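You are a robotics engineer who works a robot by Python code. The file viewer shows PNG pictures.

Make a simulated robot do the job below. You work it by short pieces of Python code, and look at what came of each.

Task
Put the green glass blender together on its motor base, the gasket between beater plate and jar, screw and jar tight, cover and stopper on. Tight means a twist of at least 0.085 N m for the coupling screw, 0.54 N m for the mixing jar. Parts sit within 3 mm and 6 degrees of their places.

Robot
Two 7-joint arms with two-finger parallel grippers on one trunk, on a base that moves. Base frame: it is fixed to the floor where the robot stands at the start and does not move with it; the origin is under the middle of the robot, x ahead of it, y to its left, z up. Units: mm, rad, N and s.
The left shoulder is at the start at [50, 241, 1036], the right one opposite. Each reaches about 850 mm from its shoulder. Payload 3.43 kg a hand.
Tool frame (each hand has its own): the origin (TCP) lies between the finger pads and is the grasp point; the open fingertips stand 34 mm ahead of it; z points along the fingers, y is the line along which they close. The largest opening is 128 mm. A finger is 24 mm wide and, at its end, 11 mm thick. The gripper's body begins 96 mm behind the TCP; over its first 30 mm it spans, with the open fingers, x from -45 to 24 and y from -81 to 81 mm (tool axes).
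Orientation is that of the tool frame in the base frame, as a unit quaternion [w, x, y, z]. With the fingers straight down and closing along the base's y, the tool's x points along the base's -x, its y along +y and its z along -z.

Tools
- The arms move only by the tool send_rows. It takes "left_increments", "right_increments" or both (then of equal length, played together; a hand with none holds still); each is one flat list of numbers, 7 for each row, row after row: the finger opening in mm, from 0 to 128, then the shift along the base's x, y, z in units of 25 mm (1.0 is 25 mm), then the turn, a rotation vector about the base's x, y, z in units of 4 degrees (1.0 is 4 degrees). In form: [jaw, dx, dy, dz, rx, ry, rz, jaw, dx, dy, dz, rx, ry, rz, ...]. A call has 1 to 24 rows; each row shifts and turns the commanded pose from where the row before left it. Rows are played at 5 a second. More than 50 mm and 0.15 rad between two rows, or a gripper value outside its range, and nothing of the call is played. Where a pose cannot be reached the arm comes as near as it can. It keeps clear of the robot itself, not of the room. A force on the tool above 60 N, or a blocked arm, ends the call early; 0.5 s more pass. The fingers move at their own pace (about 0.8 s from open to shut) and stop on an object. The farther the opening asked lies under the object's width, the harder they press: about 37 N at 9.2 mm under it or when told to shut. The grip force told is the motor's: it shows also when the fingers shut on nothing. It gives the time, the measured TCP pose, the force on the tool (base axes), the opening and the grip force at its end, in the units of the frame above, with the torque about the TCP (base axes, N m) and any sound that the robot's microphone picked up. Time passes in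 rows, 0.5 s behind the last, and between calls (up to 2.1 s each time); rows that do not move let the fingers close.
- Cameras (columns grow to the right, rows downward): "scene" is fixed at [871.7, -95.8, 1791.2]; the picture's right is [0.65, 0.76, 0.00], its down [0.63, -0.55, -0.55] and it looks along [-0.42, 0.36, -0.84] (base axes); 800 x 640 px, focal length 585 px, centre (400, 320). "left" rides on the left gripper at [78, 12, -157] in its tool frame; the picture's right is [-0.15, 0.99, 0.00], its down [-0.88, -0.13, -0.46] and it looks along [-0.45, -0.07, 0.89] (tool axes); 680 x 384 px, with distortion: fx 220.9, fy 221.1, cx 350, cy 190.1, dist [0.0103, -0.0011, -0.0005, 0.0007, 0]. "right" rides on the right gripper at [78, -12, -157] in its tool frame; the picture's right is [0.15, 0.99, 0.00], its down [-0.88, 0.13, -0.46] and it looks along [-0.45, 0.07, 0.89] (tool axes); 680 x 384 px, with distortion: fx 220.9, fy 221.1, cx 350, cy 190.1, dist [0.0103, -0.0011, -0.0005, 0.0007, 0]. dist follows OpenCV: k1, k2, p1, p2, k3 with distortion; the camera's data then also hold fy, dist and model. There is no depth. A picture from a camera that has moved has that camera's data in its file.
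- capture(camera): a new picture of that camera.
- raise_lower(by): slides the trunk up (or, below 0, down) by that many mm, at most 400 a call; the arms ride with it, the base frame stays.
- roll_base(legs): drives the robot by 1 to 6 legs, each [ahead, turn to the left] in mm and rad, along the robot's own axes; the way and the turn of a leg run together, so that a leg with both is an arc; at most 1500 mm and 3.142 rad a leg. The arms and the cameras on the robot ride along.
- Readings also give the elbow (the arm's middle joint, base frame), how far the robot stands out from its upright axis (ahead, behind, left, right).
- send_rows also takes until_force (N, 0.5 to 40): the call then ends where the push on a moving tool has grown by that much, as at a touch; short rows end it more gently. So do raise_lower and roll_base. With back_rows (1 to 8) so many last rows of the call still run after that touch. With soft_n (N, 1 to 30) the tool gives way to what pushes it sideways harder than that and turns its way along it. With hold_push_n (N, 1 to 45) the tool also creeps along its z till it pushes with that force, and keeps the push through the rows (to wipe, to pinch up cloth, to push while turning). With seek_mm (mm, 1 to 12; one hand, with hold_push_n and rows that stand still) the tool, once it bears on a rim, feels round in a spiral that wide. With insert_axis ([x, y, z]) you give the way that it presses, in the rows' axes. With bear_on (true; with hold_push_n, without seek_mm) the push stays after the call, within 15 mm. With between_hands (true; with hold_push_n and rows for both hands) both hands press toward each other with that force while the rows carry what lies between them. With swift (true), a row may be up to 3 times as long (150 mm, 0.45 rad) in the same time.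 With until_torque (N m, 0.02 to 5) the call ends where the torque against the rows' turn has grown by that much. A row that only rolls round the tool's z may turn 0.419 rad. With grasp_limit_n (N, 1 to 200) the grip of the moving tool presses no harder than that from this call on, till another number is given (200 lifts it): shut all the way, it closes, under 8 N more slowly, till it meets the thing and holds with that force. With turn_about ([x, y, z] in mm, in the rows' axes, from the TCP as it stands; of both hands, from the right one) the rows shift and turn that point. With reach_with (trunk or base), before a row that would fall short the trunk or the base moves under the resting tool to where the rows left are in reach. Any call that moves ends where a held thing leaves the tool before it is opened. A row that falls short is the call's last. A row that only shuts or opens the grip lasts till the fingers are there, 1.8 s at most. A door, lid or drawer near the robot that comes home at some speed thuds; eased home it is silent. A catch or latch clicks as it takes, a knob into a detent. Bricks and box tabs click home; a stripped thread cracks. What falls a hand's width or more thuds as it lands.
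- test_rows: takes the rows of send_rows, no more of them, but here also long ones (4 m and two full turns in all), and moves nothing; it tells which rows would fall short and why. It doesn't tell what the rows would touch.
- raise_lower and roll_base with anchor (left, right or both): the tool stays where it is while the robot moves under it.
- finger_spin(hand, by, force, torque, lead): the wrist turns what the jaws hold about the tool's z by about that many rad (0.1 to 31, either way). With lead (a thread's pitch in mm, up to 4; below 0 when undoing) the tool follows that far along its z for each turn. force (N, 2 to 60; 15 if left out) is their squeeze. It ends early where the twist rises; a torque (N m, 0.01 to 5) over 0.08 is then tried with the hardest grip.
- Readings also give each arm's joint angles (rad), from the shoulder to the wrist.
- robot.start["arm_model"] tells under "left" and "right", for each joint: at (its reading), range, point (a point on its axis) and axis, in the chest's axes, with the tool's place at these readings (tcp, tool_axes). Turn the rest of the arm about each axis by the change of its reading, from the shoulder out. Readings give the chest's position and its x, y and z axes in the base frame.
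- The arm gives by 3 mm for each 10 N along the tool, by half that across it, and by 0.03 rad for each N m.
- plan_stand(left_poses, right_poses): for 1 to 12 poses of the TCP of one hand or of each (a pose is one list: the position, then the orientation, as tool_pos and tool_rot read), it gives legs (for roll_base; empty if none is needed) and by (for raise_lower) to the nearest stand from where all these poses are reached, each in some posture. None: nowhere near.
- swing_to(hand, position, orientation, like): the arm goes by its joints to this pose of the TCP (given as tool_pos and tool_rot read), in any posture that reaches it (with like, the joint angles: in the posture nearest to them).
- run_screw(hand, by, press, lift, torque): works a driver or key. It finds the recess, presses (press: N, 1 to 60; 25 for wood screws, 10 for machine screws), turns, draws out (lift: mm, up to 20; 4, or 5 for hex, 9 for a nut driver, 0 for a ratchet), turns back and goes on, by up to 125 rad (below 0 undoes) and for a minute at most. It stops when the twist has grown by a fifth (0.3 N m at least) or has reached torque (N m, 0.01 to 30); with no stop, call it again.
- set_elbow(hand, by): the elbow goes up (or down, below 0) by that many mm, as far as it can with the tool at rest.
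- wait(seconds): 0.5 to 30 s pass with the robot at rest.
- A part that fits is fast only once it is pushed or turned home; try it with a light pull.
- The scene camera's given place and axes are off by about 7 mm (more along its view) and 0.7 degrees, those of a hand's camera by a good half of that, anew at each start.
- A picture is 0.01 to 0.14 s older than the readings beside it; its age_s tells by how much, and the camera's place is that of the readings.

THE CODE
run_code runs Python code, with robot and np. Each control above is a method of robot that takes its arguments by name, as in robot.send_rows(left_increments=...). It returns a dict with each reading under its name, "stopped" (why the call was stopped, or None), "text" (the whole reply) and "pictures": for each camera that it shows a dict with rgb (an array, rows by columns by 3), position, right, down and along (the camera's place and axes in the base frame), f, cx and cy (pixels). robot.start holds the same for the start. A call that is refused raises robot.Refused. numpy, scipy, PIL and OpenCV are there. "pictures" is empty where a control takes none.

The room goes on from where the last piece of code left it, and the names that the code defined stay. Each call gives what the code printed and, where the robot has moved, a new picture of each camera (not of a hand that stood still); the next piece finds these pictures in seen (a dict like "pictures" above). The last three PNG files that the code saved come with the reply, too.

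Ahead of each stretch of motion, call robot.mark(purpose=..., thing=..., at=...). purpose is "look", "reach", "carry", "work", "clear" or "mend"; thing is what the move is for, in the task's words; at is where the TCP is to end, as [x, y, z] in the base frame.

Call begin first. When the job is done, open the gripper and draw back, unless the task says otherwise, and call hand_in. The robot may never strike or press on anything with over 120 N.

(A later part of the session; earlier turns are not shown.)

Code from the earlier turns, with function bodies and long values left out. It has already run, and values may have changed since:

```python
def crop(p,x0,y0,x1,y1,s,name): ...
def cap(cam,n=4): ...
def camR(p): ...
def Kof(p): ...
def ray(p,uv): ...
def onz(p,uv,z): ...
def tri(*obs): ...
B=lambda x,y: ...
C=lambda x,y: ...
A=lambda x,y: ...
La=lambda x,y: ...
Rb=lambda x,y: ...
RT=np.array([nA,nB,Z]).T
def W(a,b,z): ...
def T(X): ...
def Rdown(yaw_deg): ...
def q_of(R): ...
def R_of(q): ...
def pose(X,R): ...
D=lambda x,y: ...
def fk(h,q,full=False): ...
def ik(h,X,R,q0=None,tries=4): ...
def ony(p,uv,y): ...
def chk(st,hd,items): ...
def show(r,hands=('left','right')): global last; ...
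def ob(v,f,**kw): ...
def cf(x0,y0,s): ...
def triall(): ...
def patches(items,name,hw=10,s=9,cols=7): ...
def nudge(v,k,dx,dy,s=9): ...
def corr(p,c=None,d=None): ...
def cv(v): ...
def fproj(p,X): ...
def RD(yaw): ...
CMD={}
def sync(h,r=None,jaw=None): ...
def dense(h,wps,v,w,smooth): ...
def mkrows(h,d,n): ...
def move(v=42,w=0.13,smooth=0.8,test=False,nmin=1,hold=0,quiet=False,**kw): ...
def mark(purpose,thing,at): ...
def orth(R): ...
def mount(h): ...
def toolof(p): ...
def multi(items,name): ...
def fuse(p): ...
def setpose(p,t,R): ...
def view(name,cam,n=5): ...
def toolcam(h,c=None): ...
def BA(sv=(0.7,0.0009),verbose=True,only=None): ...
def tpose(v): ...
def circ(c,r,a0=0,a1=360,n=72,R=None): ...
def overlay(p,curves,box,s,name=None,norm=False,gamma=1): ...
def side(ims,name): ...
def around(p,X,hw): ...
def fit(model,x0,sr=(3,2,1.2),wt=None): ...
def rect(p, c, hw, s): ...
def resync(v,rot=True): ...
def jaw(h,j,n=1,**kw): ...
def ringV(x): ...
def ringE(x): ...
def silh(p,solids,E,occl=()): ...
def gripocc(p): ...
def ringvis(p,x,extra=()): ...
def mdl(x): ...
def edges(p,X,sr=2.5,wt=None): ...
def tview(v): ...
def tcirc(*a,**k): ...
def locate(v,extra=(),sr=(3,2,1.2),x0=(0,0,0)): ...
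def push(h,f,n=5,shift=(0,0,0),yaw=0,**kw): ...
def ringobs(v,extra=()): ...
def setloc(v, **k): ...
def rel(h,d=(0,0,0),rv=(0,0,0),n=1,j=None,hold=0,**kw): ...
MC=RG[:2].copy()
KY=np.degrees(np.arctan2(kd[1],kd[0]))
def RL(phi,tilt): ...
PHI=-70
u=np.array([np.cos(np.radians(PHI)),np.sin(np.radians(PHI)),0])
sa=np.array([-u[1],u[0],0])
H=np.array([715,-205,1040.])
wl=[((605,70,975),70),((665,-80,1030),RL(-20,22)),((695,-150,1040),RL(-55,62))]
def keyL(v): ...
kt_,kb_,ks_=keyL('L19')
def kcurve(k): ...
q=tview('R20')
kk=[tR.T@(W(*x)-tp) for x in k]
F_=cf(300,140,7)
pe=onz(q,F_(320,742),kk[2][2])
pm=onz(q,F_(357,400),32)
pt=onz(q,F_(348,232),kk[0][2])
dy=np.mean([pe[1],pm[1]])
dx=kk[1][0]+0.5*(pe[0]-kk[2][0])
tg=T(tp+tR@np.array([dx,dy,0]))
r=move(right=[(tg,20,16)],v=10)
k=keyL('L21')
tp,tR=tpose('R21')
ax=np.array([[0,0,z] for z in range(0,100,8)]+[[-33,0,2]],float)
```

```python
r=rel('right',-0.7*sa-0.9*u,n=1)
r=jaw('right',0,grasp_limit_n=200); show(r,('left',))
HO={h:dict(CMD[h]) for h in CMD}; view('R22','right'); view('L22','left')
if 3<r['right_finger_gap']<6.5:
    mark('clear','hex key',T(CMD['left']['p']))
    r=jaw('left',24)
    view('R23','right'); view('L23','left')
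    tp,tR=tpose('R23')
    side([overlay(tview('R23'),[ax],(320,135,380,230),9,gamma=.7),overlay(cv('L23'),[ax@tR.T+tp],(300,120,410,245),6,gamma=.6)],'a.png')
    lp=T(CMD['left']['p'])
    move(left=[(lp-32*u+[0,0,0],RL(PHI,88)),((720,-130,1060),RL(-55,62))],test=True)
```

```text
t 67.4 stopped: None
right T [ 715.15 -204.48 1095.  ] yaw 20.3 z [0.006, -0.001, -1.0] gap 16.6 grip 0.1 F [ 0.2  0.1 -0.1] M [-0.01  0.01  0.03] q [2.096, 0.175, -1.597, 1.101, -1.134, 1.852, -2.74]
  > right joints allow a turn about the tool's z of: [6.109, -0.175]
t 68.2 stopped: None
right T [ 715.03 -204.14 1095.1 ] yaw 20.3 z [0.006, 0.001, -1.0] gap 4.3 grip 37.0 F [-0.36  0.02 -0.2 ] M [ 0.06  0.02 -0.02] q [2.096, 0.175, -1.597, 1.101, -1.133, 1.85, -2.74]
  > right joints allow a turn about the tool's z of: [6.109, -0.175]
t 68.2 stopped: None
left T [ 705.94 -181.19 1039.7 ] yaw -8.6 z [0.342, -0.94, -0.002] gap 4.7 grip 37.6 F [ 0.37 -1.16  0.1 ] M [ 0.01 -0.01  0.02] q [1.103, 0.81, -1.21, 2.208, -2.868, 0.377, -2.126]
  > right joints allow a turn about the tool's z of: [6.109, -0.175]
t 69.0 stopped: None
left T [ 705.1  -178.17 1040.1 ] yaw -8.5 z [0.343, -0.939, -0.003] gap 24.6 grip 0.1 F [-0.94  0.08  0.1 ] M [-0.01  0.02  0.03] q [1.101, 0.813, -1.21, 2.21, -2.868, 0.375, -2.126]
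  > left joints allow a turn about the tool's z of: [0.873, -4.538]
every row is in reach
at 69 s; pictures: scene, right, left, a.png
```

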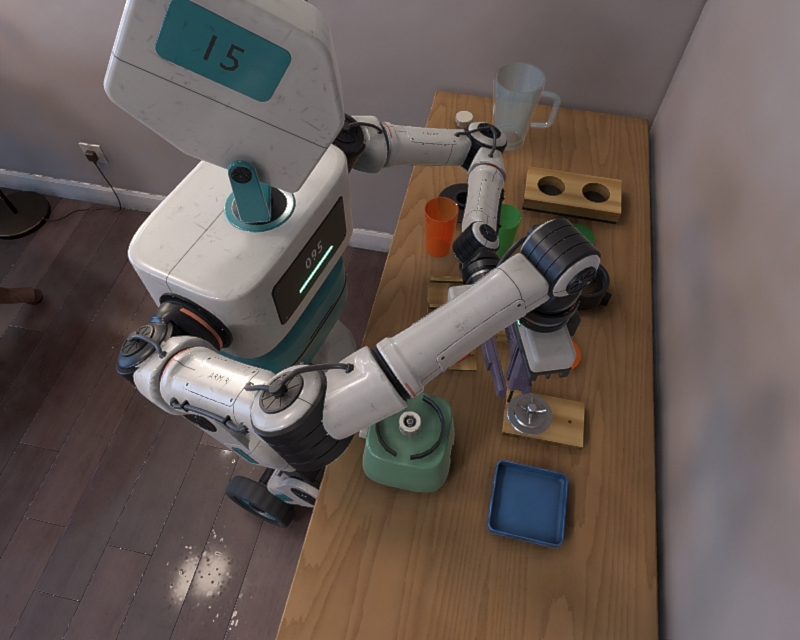

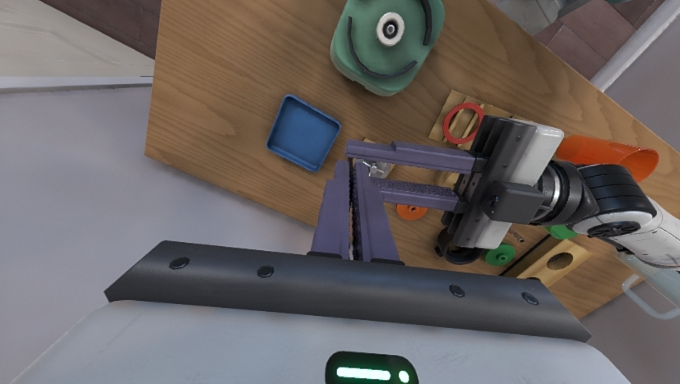

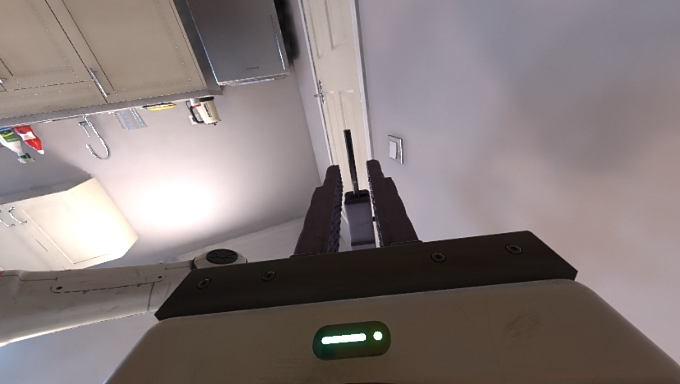

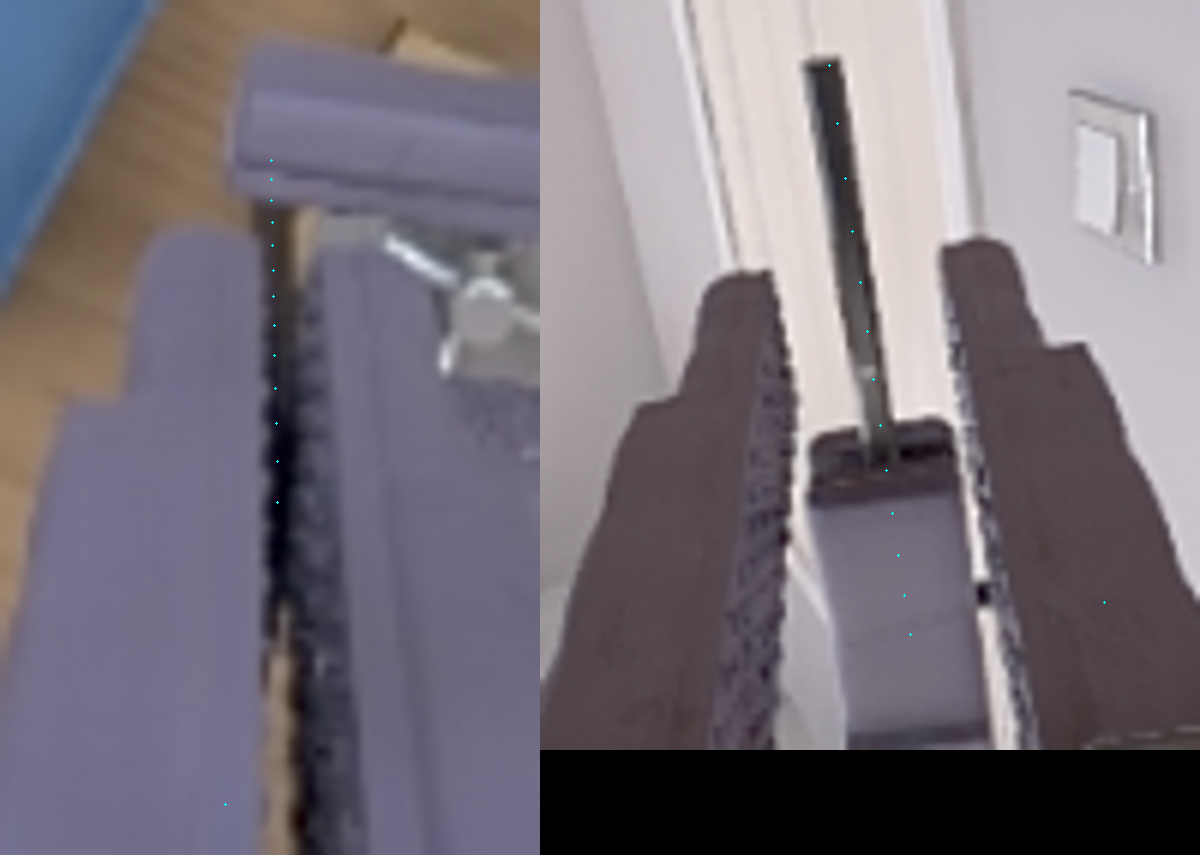

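```python
resync('R23')
rp=T(CMD['right']['p']); lp=T(CMD['left']['p'])
mark('carry','hex key',(*MC,992))
r=move(right=[(rp+32*u,20),((660,-245,1060),10),((*MC,1015),-10),((*MC,992),-10)],left=[(lp-3*u,None),(lp-3*u+50*sa+[0,0,10],None)],test=True)
def both(lrows,rrows,**kw):
    r=robot.send_rows(left_increments=[float(x) for row in lrows for x in row],right_increments=[float(x) for row in rrows for x in row],**kw); return r
dr=dense('right',[(rp+34*u,20),((660,-245,1060),10),((*MC,1015),-10),((*MC,992),-10)],30,.13,.6); dl=dense('left',[(lp+50*sa+[0,0,10],None)],30,.13,0)
rr,rs=mkrows('right',dr,12); lr,ls=mkrows('left',dl,6)
r=both([[24]+[0]*6]*3+lr+[[24]+[0]*6]*3,rr); CMD['right']=dict(rs[-1]); CMD['left']=dict(ls[-1]); show(r); print(T(r['left_elbow']))
view('R24','right'); view('L24','left'); t=setloc('R24')
tp,tR=tpose('R24')
side([overlay(cv('R24'),[tcirc([0,0,96.5],2.8,n=10)@tR.T+tp,circ([*MC,884.8],5,n=16)],(325,128,375,180),12,gamma=.8),overlay(cv('L24'),[tcirc([0,0,96.5],2.8,n=10)@tR.T+tp,circ([*MC,884.8],5,n=16)],around(cv('L24'),W(*MC,895),50),7)],'a.png')
```

```text
resync [1.27 0.87 1.36] [-2.46 -6.54  2.01]
every row is in reach
t 71.9 stopped: None
left T [ 753.17 -162.9  1050.3 ] yaw -8.5 z [0.343, -0.939, -0.001] gap 24.6 grip 0.0 F [ 0.18 -0.26 -0.1 ] M [ 0.01  0.02 -0.02] q [1.164, 0.853, -1.208, 2.073, -2.545, 0.234, -2.388]
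right T [ 573.02 -222.5   991.  ] yaw -10.1 z [-0.004, -0.0, -1.0] gap 4.3 grip 36.7 F [-0.12  0.34 -0.8 ] M [-0.03  0.02 -0.01] q [2.117, 0.56, -1.702, 1.977, -1.08, 1.545, -1.813]
  > left joints allow a turn about the tool's z of: [0.873, -5.934]
  > right joints allow a turn about the tool's z of: [5.411, -1.222]
[ 592.59  347.95 1003.6 ]
locate R24 [ 572.68 -222.39  990.43] shift [ 1.12 -0.14  0.34] res 0.11 35 cmd [ 573.07 -221.62  992.  ]
at 72 s; pictures: scene, right, left
```

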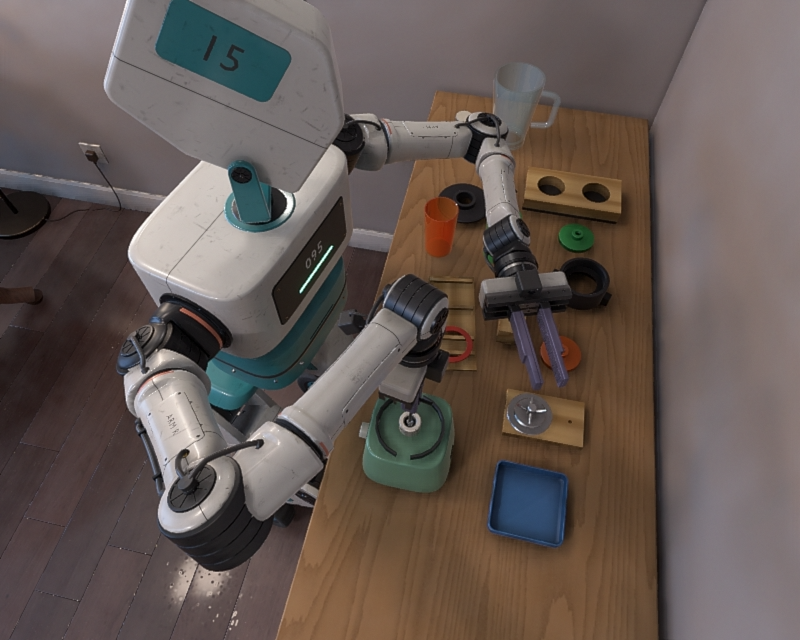

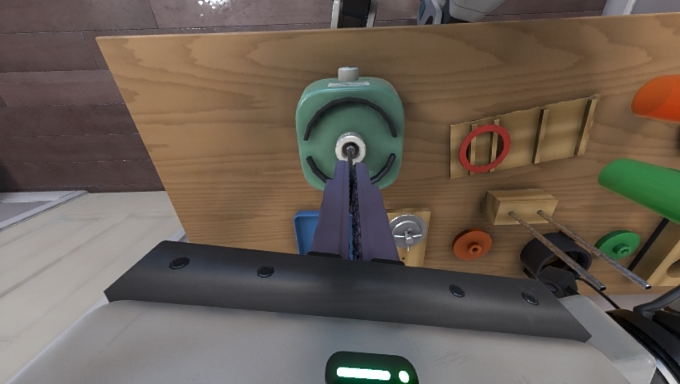

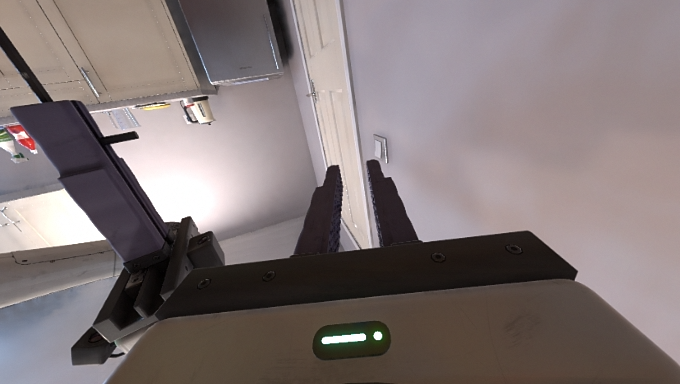

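```python
view('S24','scene')
cs=[tcirc([0,0,96.5],2.8,n=10)@tR.T+tp,circ([*MC,884.8],5,n=16)]
side([overlay(cv('R24'),cs,(330,130,372,175),15,gamma=.8),overlay(cv('S24'),cs,(392,400,428,440),17)],'b.png')
```

```text
at 72 s; pictures: b.png
```

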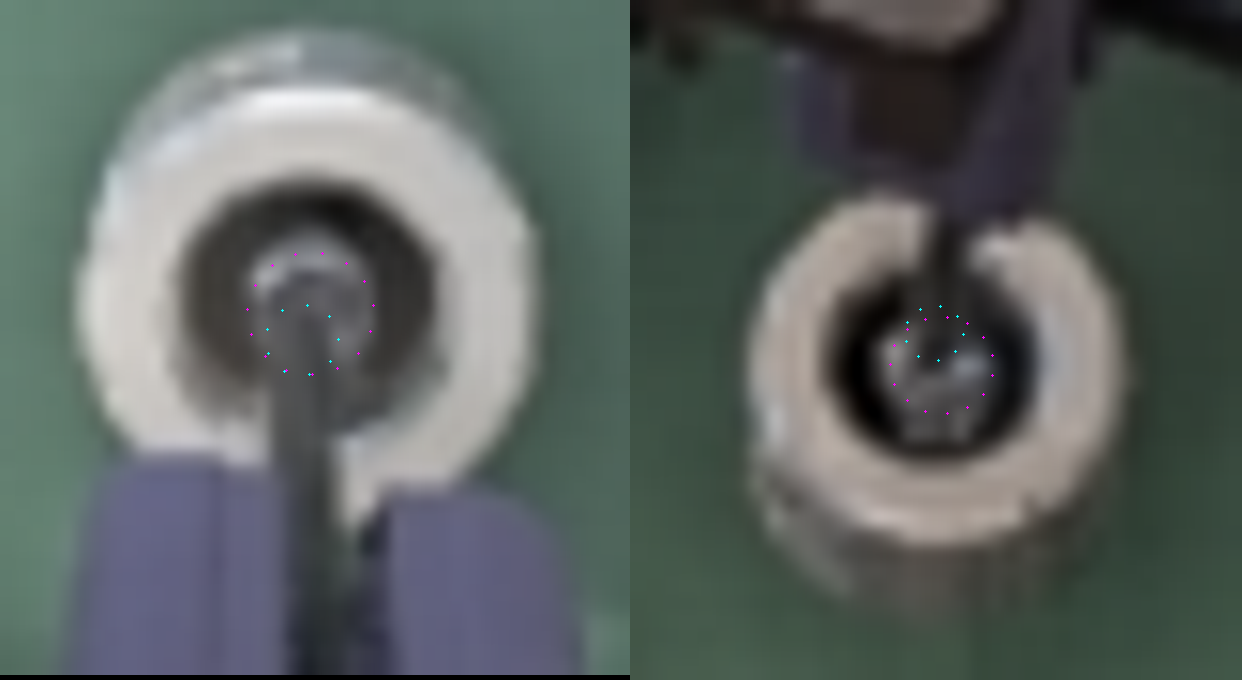

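```python
resync('R24')
mark('work','coupling screw',(*MC,974))
r=move(right=[((573.0,-221.7,986.5),-10)],v=3)
r=robot.run_screw(hand='right',by=60,press=10,lift=5,torque=0.14); show(r,('right',)); sync('right')
view('R25','right'); view('S25','scene'); t=setloc('R25'); tp,tR=tpose('R25')
cs=[tcirc([0,0,96.5],2.8,n=10)@tR.T+tp,circ([*MC,881],5,n=16)]
side([overlay(cv('R25'),cs,(330,130,372,175),15,gamma=.8),overlay(cv('S25'),cs,(392,400,428,440),17)],'b.png')
```

```text
resync [-0.39 -0.77 -1.57] [ 0.39  3.31 -1.62]
t 72.9 stopped: None
right T [ 573.36 -221.39  986.8 ] yaw -10.1 z [-0.004, 0.002, -1.0] gap 4.3 grip 36.5 F [ 0.06 -0.42  0.1 ] M [-0.02  0.01  0.02] q [2.11, 0.555, -1.705, 1.979, -1.089, 1.538, -1.81]
  > right joints allow a turn about the tool's z of: [5.411, -1.222]
   cmd [ 573.  -221.7  986.5] elbow [ 437.57 -489.86 1224.4 ]
t 132.7 stopped: None
right T [ 569.64 -222.83  988.  ] yaw 113.5 z [0.0, 0.003, -1.0] gap 4.3 grip 36.7 F [0.12 0.16 0.  ] M [0.03 0.03 0.04] q [2.185, 0.557, -1.78, 1.993, -1.045, 1.485, 2.292]
  > turned: 8.604
locate R25 [ 572.41 -224.35  988.96] shift [-2.47  1.4  -0.63] res 0.11 36 cmd [ 569.64 -222.83  988.  ]
at 133 s; pictures: scene, right, b.png
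```

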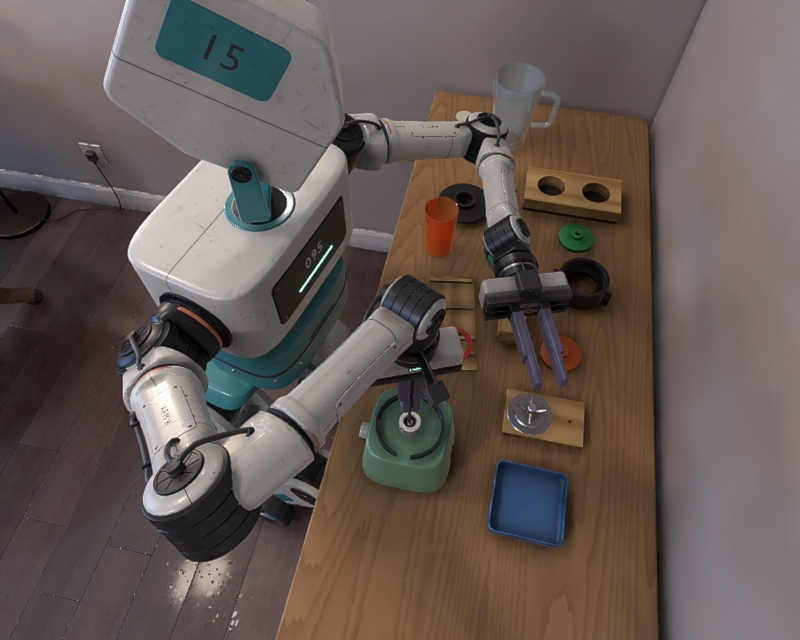

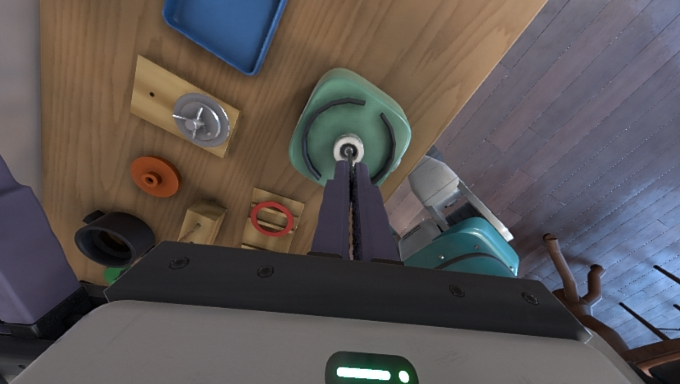

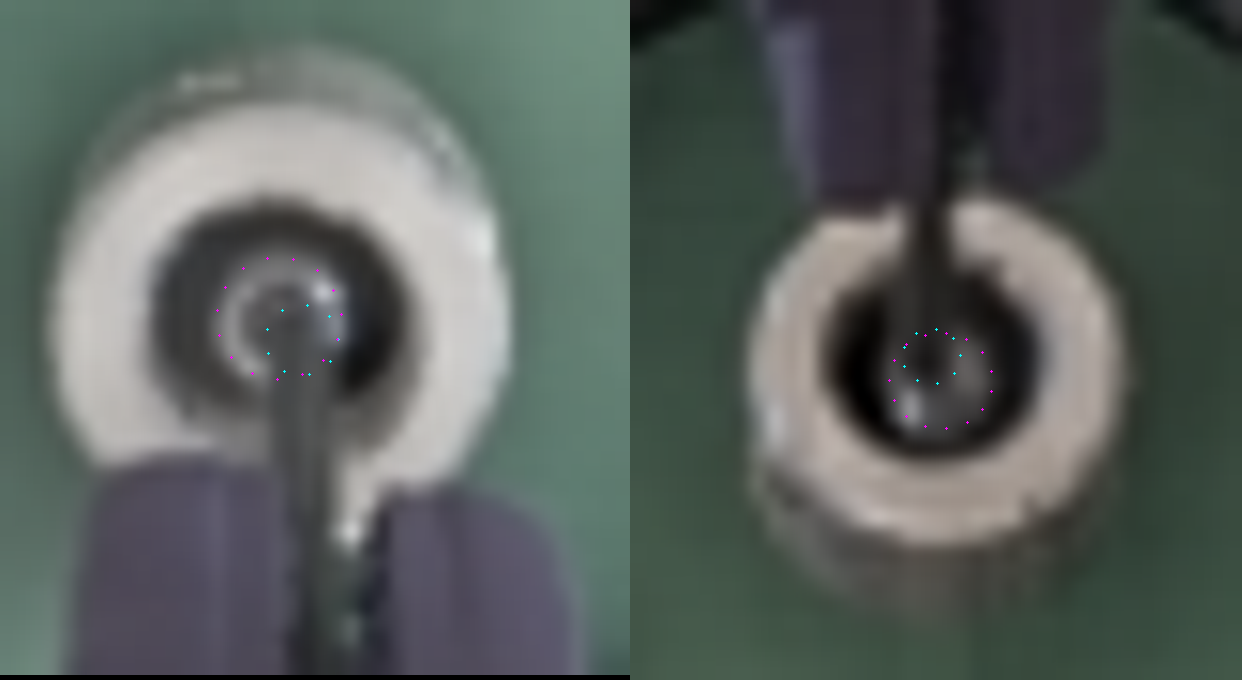

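```python
resync('R25')
r=move(right=[((573.3,-221.9,985),113.5)],v=3)
view('R26','right'); view('S26','scene'); t=setloc('R26'); tp,tR=tpose('R26')
cs=[tcirc([0,0,96.5],2.8,n=10)@tR.T+tp,circ([*MC,883],5,n=16)]
side([overlay(cv('R26'),cs,(330,130,372,175),15,gamma=.8),overlay(cv('S26'),cs,(392,400,428,440),17)],'a.png')
if np.linalg.norm(T(tp+tR[:,2]*96.5)[:2]-MC)<1.5:
    r=robot.run_screw(hand='right',by=60,press=10,lift=5,torque=0.14); show(r,('right',)); sync('right')
    view('R27','right'); view('S27','scene'); t=setloc('R27'); tp,tR=tpose('R27')
    cs=[tcirc([0,0,96.5],2.8,n=10)@tR.T+tp,circ([*MC,881],5,n=16)]
    side([overlay(cv('R27'),cs,(330,130,372,175),15,gamma=.8),overlay(cv('S27'),cs,(392,400,428,440),17)],'b.png')
```

```text
resync [ 2.77 -1.52  0.96] [-0.49 -0.74 -1.88]
t 133.9 stopped: None
right T [ 571.78 -219.18  983.2 ] yaw 113.4 z [-0.005, -0.009, -1.0] gap 4.3 grip 37.1 F [ 0.72 -0.04 -0.5 ] M [-0.01 -0.    0.  ] q [2.178, 0.534, -1.785, 1.983, -1.051, 1.484, 2.3]
  > right joints allow a turn about the tool's z of: [1.222, -5.411]
   cmd [ 573.3 -221.9  985. ] elbow [ 433.37 -482.16 1238.9 ]
locate R26 [ 573.91 -220.43  985.2 ] shift [-1.85  1.01 -1.73] res 0.12 35 cmd [ 573.3 -221.9  985. ]
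t 180.5 stopped: None
right T [ 570.98 -222.71  985.8 ] yaw 108.0 z [-0.006, -0.009, -1.0] gap 4.3 grip 37.2 F [-0.56 -0.58 -0.6 ] M [ 0.03  0.04 -0.01] q [2.19, 0.541, -1.789, 1.981, -1.038, 1.487, 2.382]
  > turned: 5.428
locate R27 [ 573.3  -222.88  987.03] shift [-2.15  0.68 -0.35] res 0.10 35 cmd [ 570.98 -222.71  985.8 ]
at 180 s; pictures: scene, right, a.png, b.png
```

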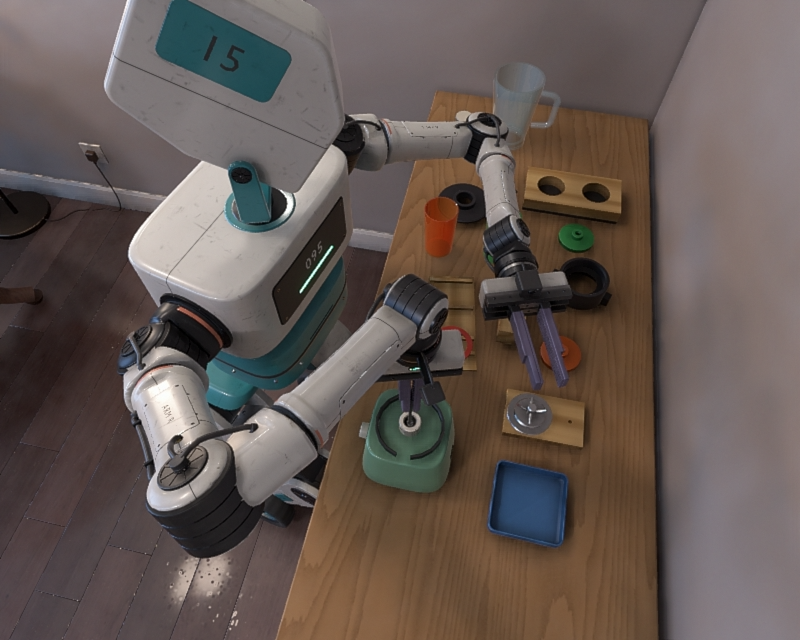

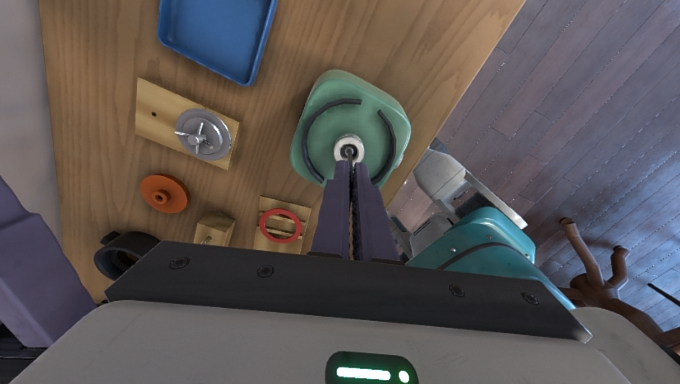

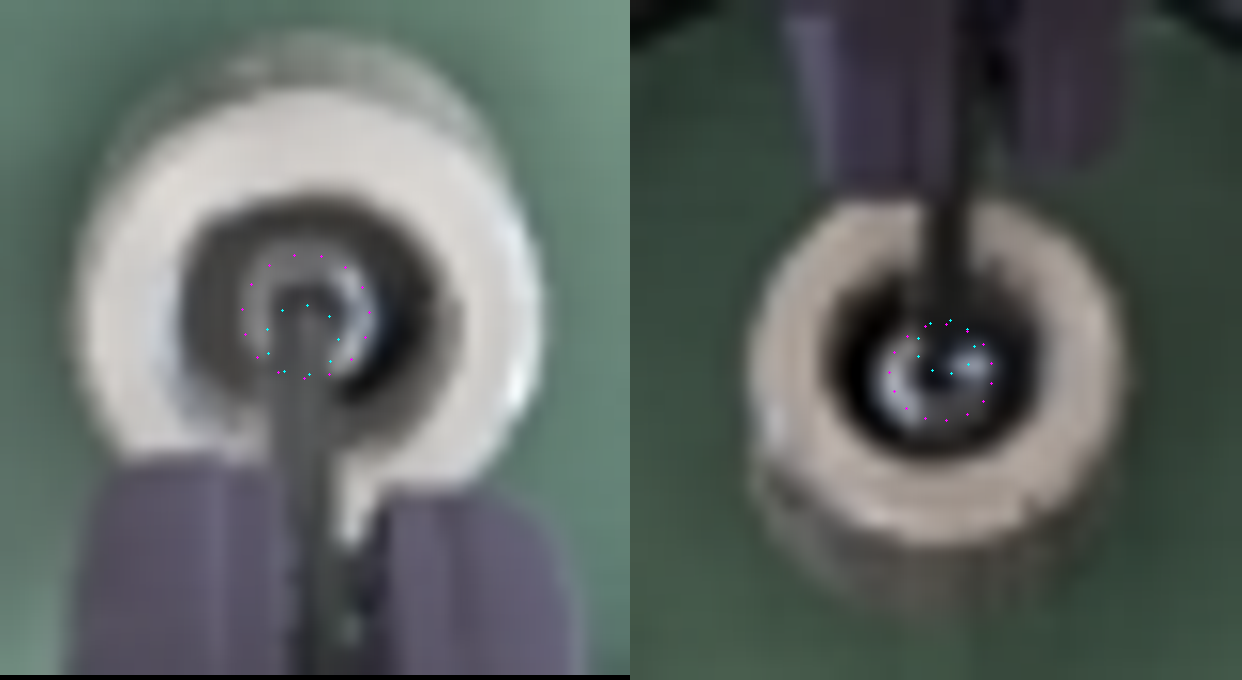

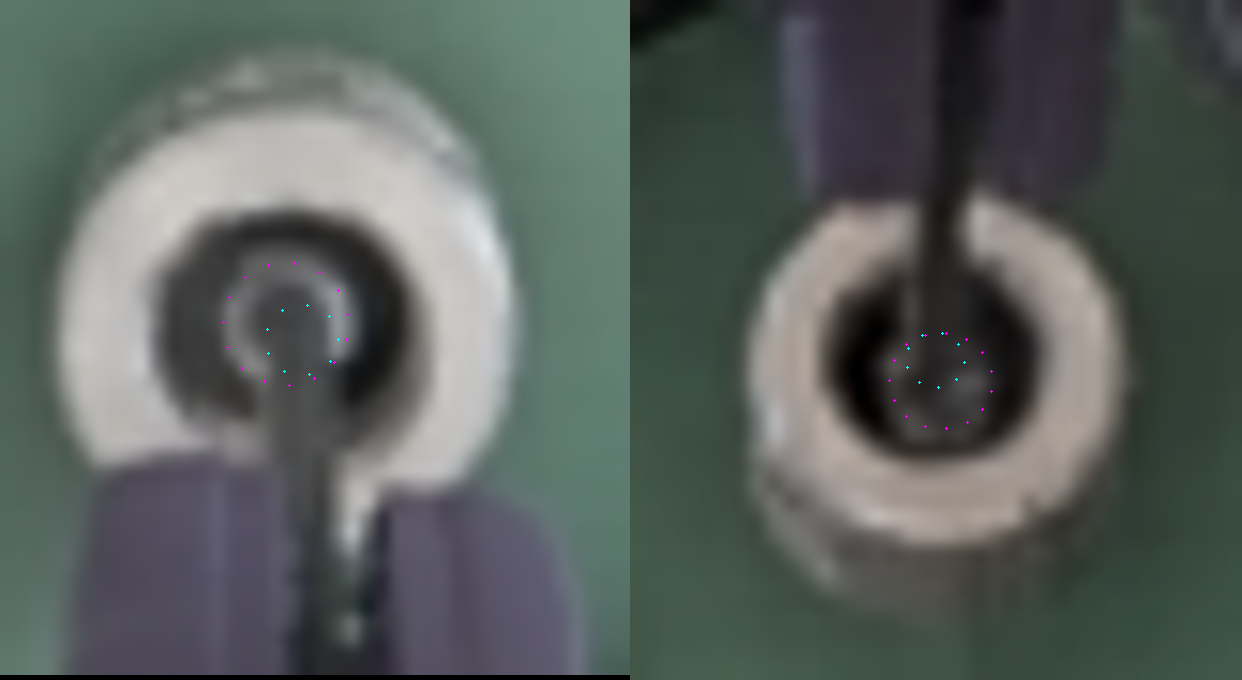

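```python
print(r['text'][-300:], r.keys())
def again(v,z,nm):
    resync(v); R=RT.T@CMD['right']['R'].as_matrix(); yaw=np.degrees(np.arctan2(-R[1,0],-R[0,0]))
    r=move(right=[((573.0,-221.8,z),yaw)],v=3)
    r=robot.run_screw(hand='right',by=60,press=10,lift=5,torque=0.14); show(r,('right',)); sync('right')
    view('R'+nm,'right'); view('S'+nm,'scene'); t=setloc('R'+nm); tp,tR=tpose('R'+nm)
    cs=[tcirc([0,0,96.5],2.8,n=10)@tR.T+tp,circ([*MC,881],5,n=16)]
    side([overlay(cv('R'+nm),cs,(330,130,372,175),15,gamma=.8),overlay(cv('S'+nm),cs,(392,400,428,440),17)],'b.png'); return r
r=again('R27',984,'28')
```

```text
2.382]
right_elbow: [632.5, -125.8, 1238.1]
trunk travel left (down, up): [-255.0, 146.0]
robot x, y, heading: [224.1, 112.9, 0.417]
stands out: [559.0, 280.0, 529.0, 446.0]
chest position: [223.9, 110.9, 1082.9]
chest axes: [[0.913, 0.408, 0.0], [-0.408, 0.913, 0.0], [0.0, 0.0, 1.0]]
turned: 5.428 dict_keys(['stopped', 'text', 'time_s', 'left_tool_pos', 'left_tool_rot', 'left_contact_force', 'left_moment', 'left_finger_gap', 'left_grasp_force', 'left_joint angles', 'left_elbow', 'right_tool_pos', 'right_tool_rot', 'right_contact_force', 'right_moment', 'right_finger_gap', 'right_grasp_force', 'right_joint angles', 'right_elbow', 'trunk travel left (down, up)', 'robot x, y, heading', 'stands out', 'chest position', 'chest axes', 'turned', 'pictures'])
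resync [ 2.32 -0.17  1.23] [ 1.47 -0.44 -0.3 ]
t 181.2 stopped: None
right T [ 571.05 -220.63  982.9 ] yaw 108.2 z [0.002, 0.004, -1.0] gap 4.3 grip 36.8 F [-0.42 -0.56  0.4 ] M [ 0.02 -0.   -0.02] q [2.185, 0.55, -1.791, 1.995, -1.049, 1.47, 2.388]
  > right joints allow a turn about the tool's z of: [1.222, -5.585]
   cmd [ 573.  -221.8  984. ] elbow [ 428.37 -486.78 1238.4 ]
t 229.5 stopped: the twist has grown
right T [ 570.57 -221.27  975.8 ] yaw 76.3 z [0.005, 0.004, -1.0] gap 4.3 grip 36.9 F [ 0.12 -0.34  0.9 ] M [-0.01 -0.01 -0.05] q [2.227, 0.541, -1.857, 2.007, -1.035, 1.414, 2.925]
  > turned: 5.655
  > stopped: the twist has grown
locate R28 [ 572.22 -223.23  977.31] shift [-1.66  1.9  -1.01] res 0.11 36 cmd [ 570.57 -221.27  975.8 ]
at 230 s; pictures: scene, right, b.png
```

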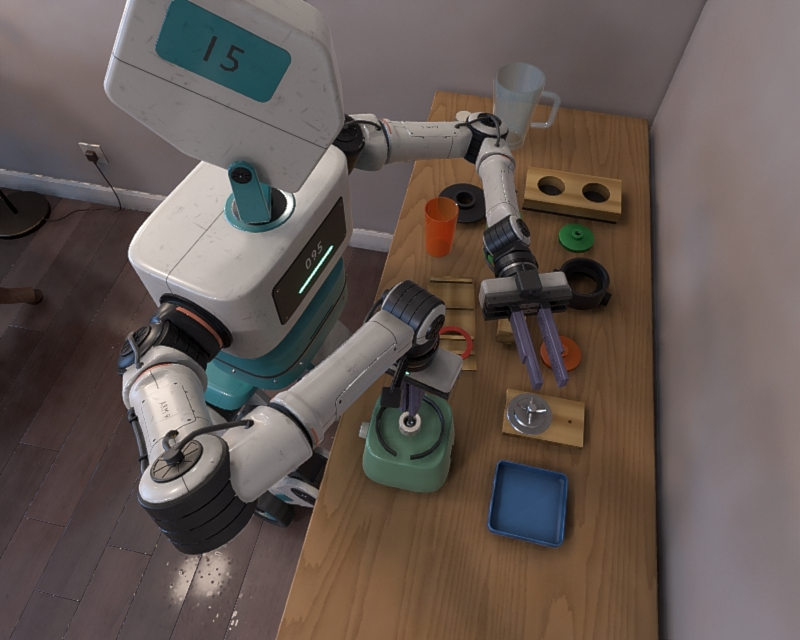

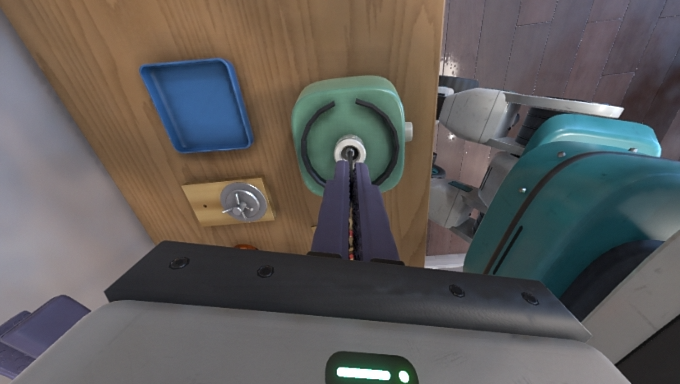

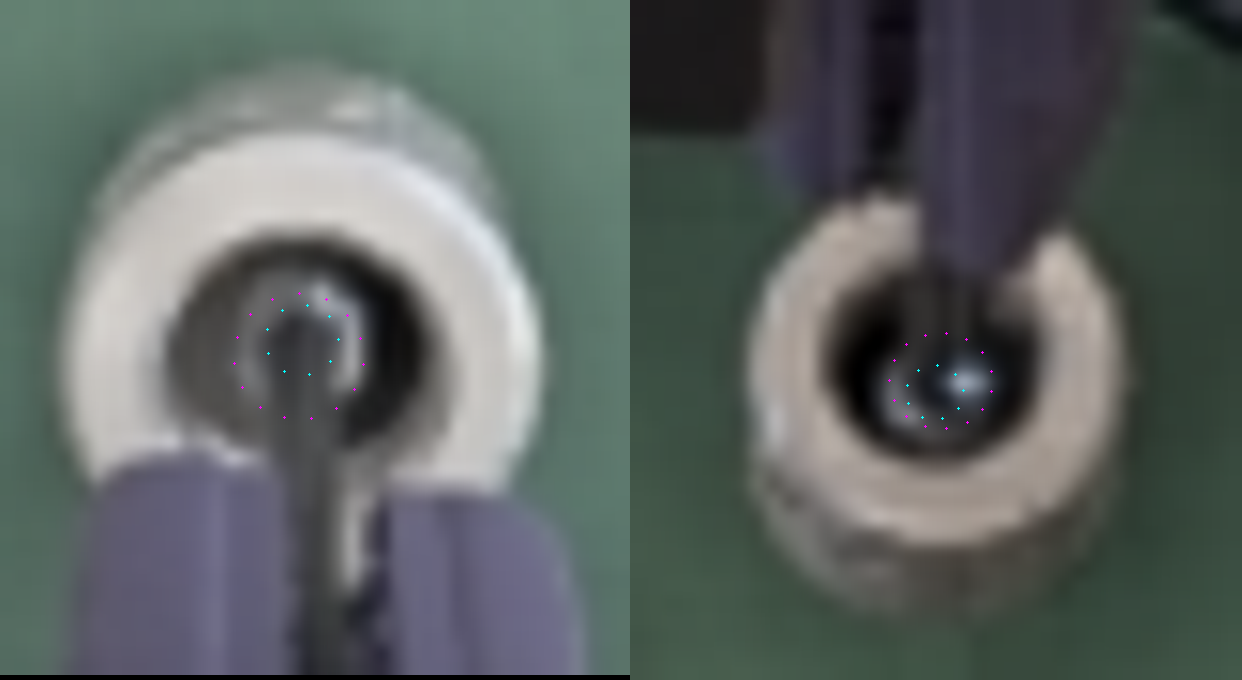

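```python
print(robot.test_rows(right_increments=[0,0,0,0,0,0,-0.25]*14)['text'])
r=push('right',6,n=20,yaw=-10,until_torque=0.13)
```

```text
every row is in reach
t 231.6 stopped: stopped in row 8 (right hand): the torque grew by the amount asked; the commanded pose is now the measured one
right T [ 570.53 -220.99  975.8 ] yaw 73.1 z [0.006, 0.002, -1.0] gap 4.3 grip 37.0 F [ 0.96 -0.22  0.  ] M [0.05 0.01 0.1 ] q [2.236, 0.538, -1.866, 2.009, -1.033, 1.408, 2.983]
  > right joints allow a turn about the tool's z of: [0.524, -6.109]
  > stopped in row 8 (right hand): the torque grew by the amount asked; the commanded pose is now the measured one
at 232 s; pictures: scene, right
```

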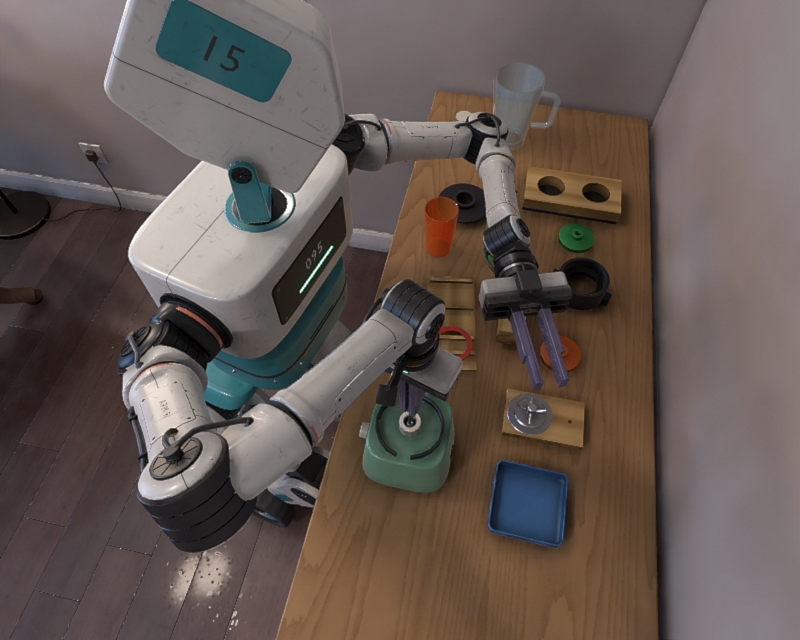

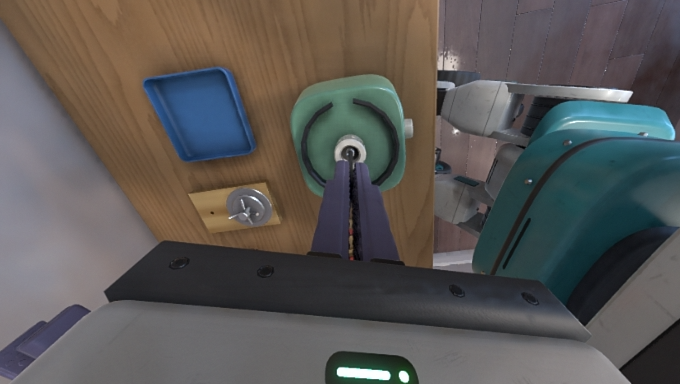

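```python
for v in ('R24','R25','R27','R28'): ringobs(v)
hp=T((tpose('R22')[0]+tpose('R23')[0])/2); print(hp)
mark('carry','hex key',hp)
r=rel('right',(0,0,0.5),(0,0,1.3),n=1)
p0=T(CMD['right']['p'])
r=move(right=[(p0+[0,0,22],None)],v=10,quiet=True)
# unwind the wrist on the way up
zt_=CMD['right']['R'].apply([0,0,1]); n=20; tt=np.arange(n)+.5; vel=np.minimum(1,np.minimum(tt,n-tt)/2.5); vel/=vel.sum()
R=RT.T@CMD['right']['R'].as_matrix(); yaw=np.degrees(np.arctan2(-R[1,0],-R[0,0])); tot=380-yaw
dp=W(650,-270,1092)-CMD['right']['p']
rows=[[0]+list(dp*w_/25)+list(-zt_*tot*w_/4) for w_ in vel]
fl=[float(x) for row in rows for x in row]; tr=robot.test_rows(right_increments=fl); print(tr['text'])
if 'every row' in tr['text']:
    r=robot.send_rows(right_increments=fl); show(r,('right',)); sync('right')
    r=move(right=[(hp+28*u,20)],left=[(T(HO['left']['p']),HO['left']['R'])],v=30)
    view('R29','right'); view('L29','left'); tp,tR=tpose('R29'); lp_,lR=tpose('L29')
    print('key in left frame',[lR.T@(tp+tR[:,2]*z-lp_) for z in (96.5,4.5)])
    side([overlay(tview('R29'),[ax],(320,125,420,220),7,gamma=.7),overlay(cv('L29'),[ax@tR.T+tp],(300,105,410,230),6,gamma=.6)],'a.png')
```

```text
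[ 714.59 -204.19 1094.97]
t 232.1 stopped: None
right T [ 570.61 -221.05  975.8 ] yaw 74.0 z [0.006, 0.002, -1.0] gap 4.3 grip 37.2 F [-0.5 -0.5 -3.2] M [-0.01 -0.03  0.  ] q [2.234, 0.538, -1.862, 2.009, -1.033, 1.41, 2.965]
  > right joints allow a turn about the tool's z of: [0.524, -6.109]
t 233.3 stopped: None
  > right joints allow a turn about the tool's z of: [0.698, -6.109]
every row is in reach
Traceback (most recent call last):
  File "code55", line 15, in <module>
    r=robot.send_rows(right_increments=fl); show(r,('right',)); sync('right')
Refused: row 2 steps farther than a row can; nothing moved
at 233 s; pictures: scene, right
```

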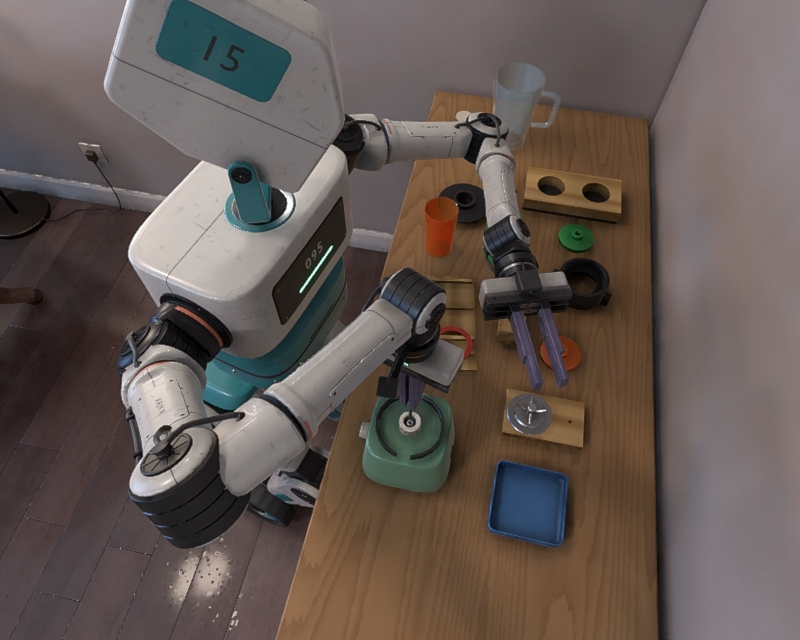

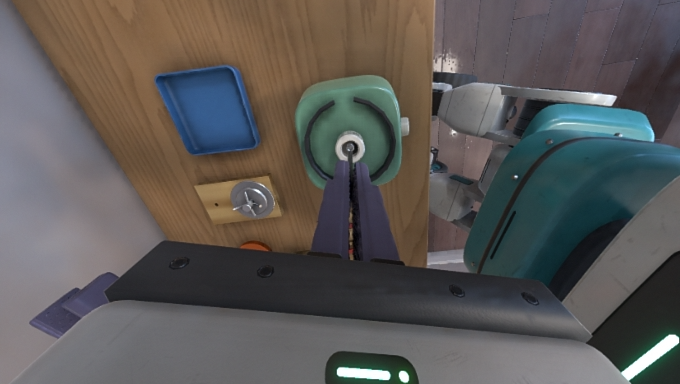

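```python
view('R29','right'); setloc('R29'); resync('R29')
wr=[((585,-232,1025),150),((605,-246,1050),230),((635,-262,1075),310),(hp+28*u,380)]
tr=move(right=wr,test=True)
r=move(right=wr,left=[(T(HO['left']['p']),HO['left']['R'])],w=0.145)
view('R30','right'); view('L30','left'); tp,tR=tpose('R30'); lp_,lR=tpose('L30')
print('key in left frame',[lR.T@(tp+tR[:,2]*z-lp_) for z in (96.5,4.5)])
side([overlay(tview('R30'),[ax],(320,125,420,220),7,gamma=.7),overlay(cv('L30'),[ax@tR.T+tp],(300,105,410,230),6,gamma=.6)],'a.png')
```

```text
locate R29 [ 572.11 -223.21  999.76] shift [-2.04  1.13 -0.44] res 0.10 38 cmd [ 570.53 -220.99  998.3 ]
resync [ 1.58 -2.21  1.46] [-0.25 -1.65 -6.04]
every row is in reach
t 242.1 stopped: None
left T [ 707.89 -178.78 1039.4 ] yaw -8.6 z [0.342, -0.94, -0.002] gap 24.6 grip 0.1 F [ 0.32 -0.24  0.1 ] M [ 0.01  0.03 -0.03] q [0.967, 0.766, -1.056, 2.204, -2.669, 0.41, -2.395]
right T [ 723.71 -229.28 1092.4 ] yaw 20.3 z [0.0, 0.0, -1.0] gap 4.3 grip 37.0 F [-0.28 -0.04 -1.5 ] M [-0.01  0.01  0.03] q [2.049, 0.204, -1.543, 1.065, -1.206, 1.897, -2.798]
  > left joints allow a turn about the tool's z of: [0.873, -4.014]
  > right joints allow a turn about the tool's z of: [6.109, -0.175]
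   cmd [ 705.25 -178.22 1040.  ] elbow [587.29 328.87 956.4 ]
   cmd [ 724.16 -230.5  1094.97] elbow [ 495.29 -396.97 1226.2 ]
key in left frame [array([45.03, -2.02, 51.89]), array([-46.97,  -2.41,  51.88])]
at 242 s; pictures: scene, right, left, a.png
```

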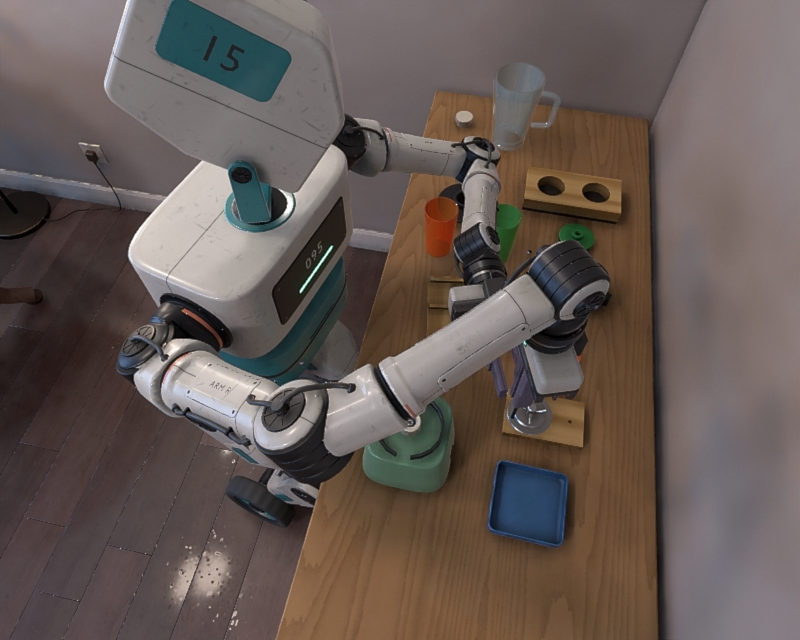

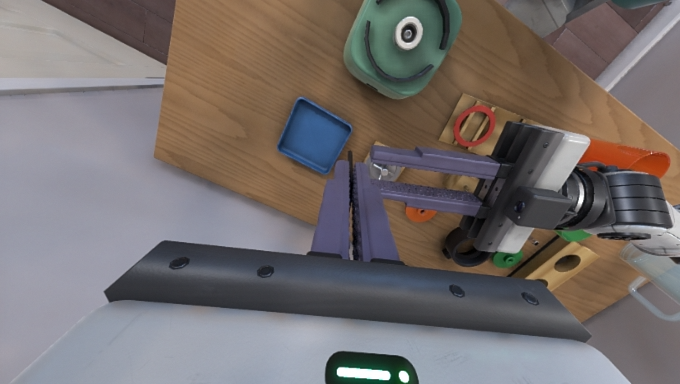

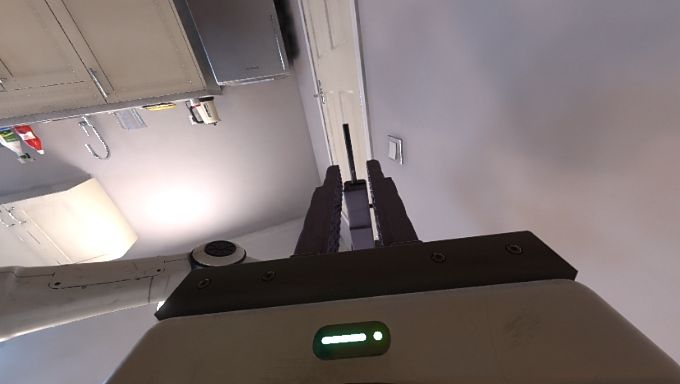

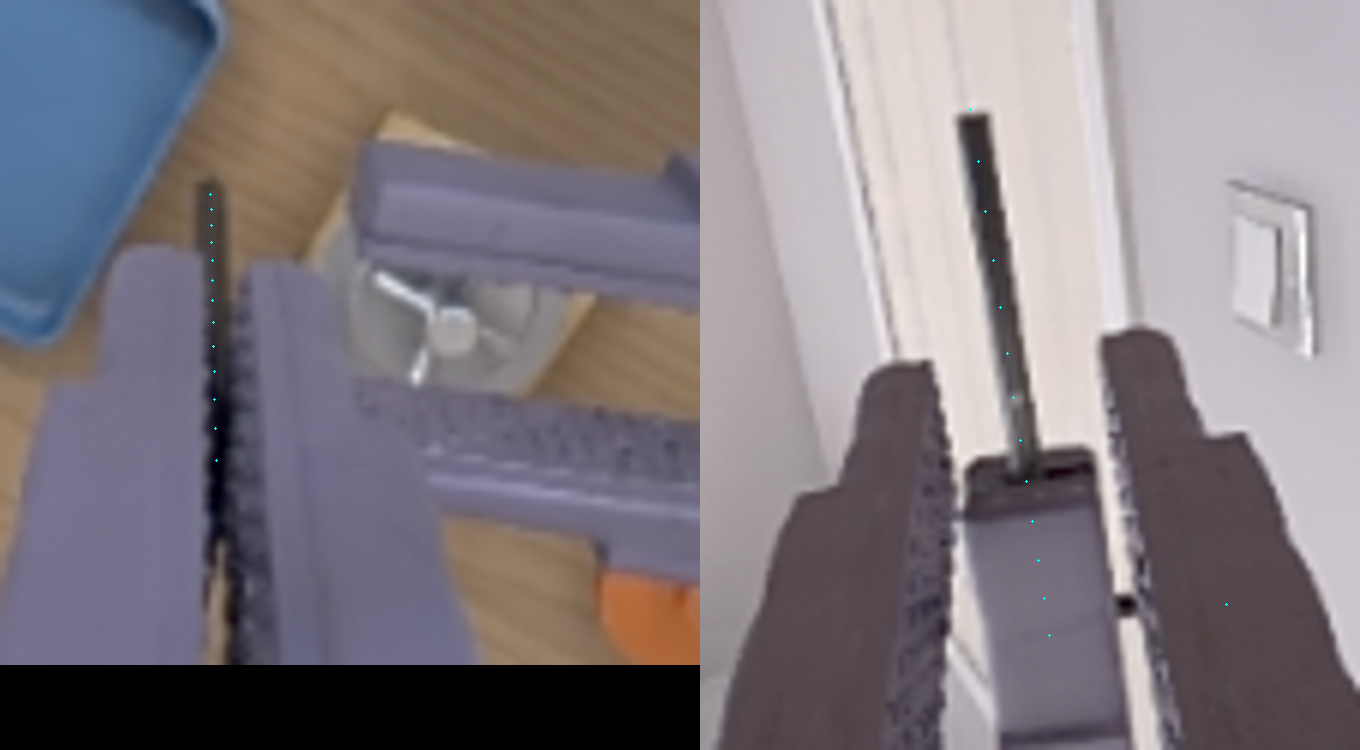

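```python
r=move(right=[(T(CMD['right']['p'])-25*u+1.5*sa+[0,0,2],20)],v=10)
r=jaw('left',0); show(r,('right',))
if 3.5<r['left_finger_gap']<6.5:
    mark('clear','hex key',(590,-400,1040))
    r=jaw('right',22)
    view('R31','right'); view('L31','left')
    side([overlay(tview('R31'),[ax],(320,135,380,230),8,gamma=.7),overlay(tview('L31'),[np.array([[42.35,0.1,28.5],[-50.5,32.8,28.5]])],(300,120,410,245),6,gamma=.6)],'a.png')
    wl=[((700,-165,1052),RL(-65,78)),((690,-145,1050),RL(-50,58)),((660,-80,1030),RL(-18,22)),((605,60,975),70),((606.4,120.4,900),KY),((606.4,120.4,830),KY)]
    move(left=wl,test=True)
```

```text
t 243.6 stopped: None
right T [ 717.13 -204.85 1094.3 ] yaw 20.2 z [-0.002, 0.0, -1.0] gap 4.3 grip 37.0 F [-0.12 -0.16  0.1 ] M [-0.01 -0.01  0.03] q [2.054, 0.168, -1.529, 1.077, -1.19, 1.892, -2.74]
  > right joints allow a turn about the tool's z of: [6.109, -0.175]
   cmd [ 717.02 -206.5  1096.97] elbow [ 497.39 -384.26 1228.9 ]
t 244.4 stopped: None
left T [ 708.03 -178.76 1039.4 ] yaw 2.8 z [0.343, -0.939, -0.002] gap 4.8 grip 36.7 F [ 0.32  0.26 -0.8 ] M [-0.02  0.05  0.01] q [0.967, 0.766, -1.056, 2.203, -2.669, 0.412, -2.395]
  > left joints allow a turn about the tool's z of: [0.873, -4.014]
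t 244.4 stopped: None
right T [ 717.05 -204.79 1094.2 ] yaw 20.3 z [0.002, 0.002, -1.0] gap 4.3 grip 37.5 F [0.04 0.72 0.4 ] M [0.01 0.   0.  ] q [2.054, 0.168, -1.529, 1.079, -1.19, 1.892, -2.74]
  > left joints allow a turn about the tool's z of: [0.873, -4.014]
t 245.3 stopped: None
right T [ 717.13 -204.85 1094.2 ] yaw 20.2 z [0.003, 0.004, -1.0] gap 22.4 grip 0.1 F [-0.44  0.08 -1.  ] M [-0.02  0.03 -0.01] q [2.054, 0.168, -1.529, 1.079, -1.19, 1.892, -2.74]
  > right joints allow a turn about the tool's z of: [6.109, -0.175]
every row is in reach
at 245 s; pictures: scene, right, left, a.png
```

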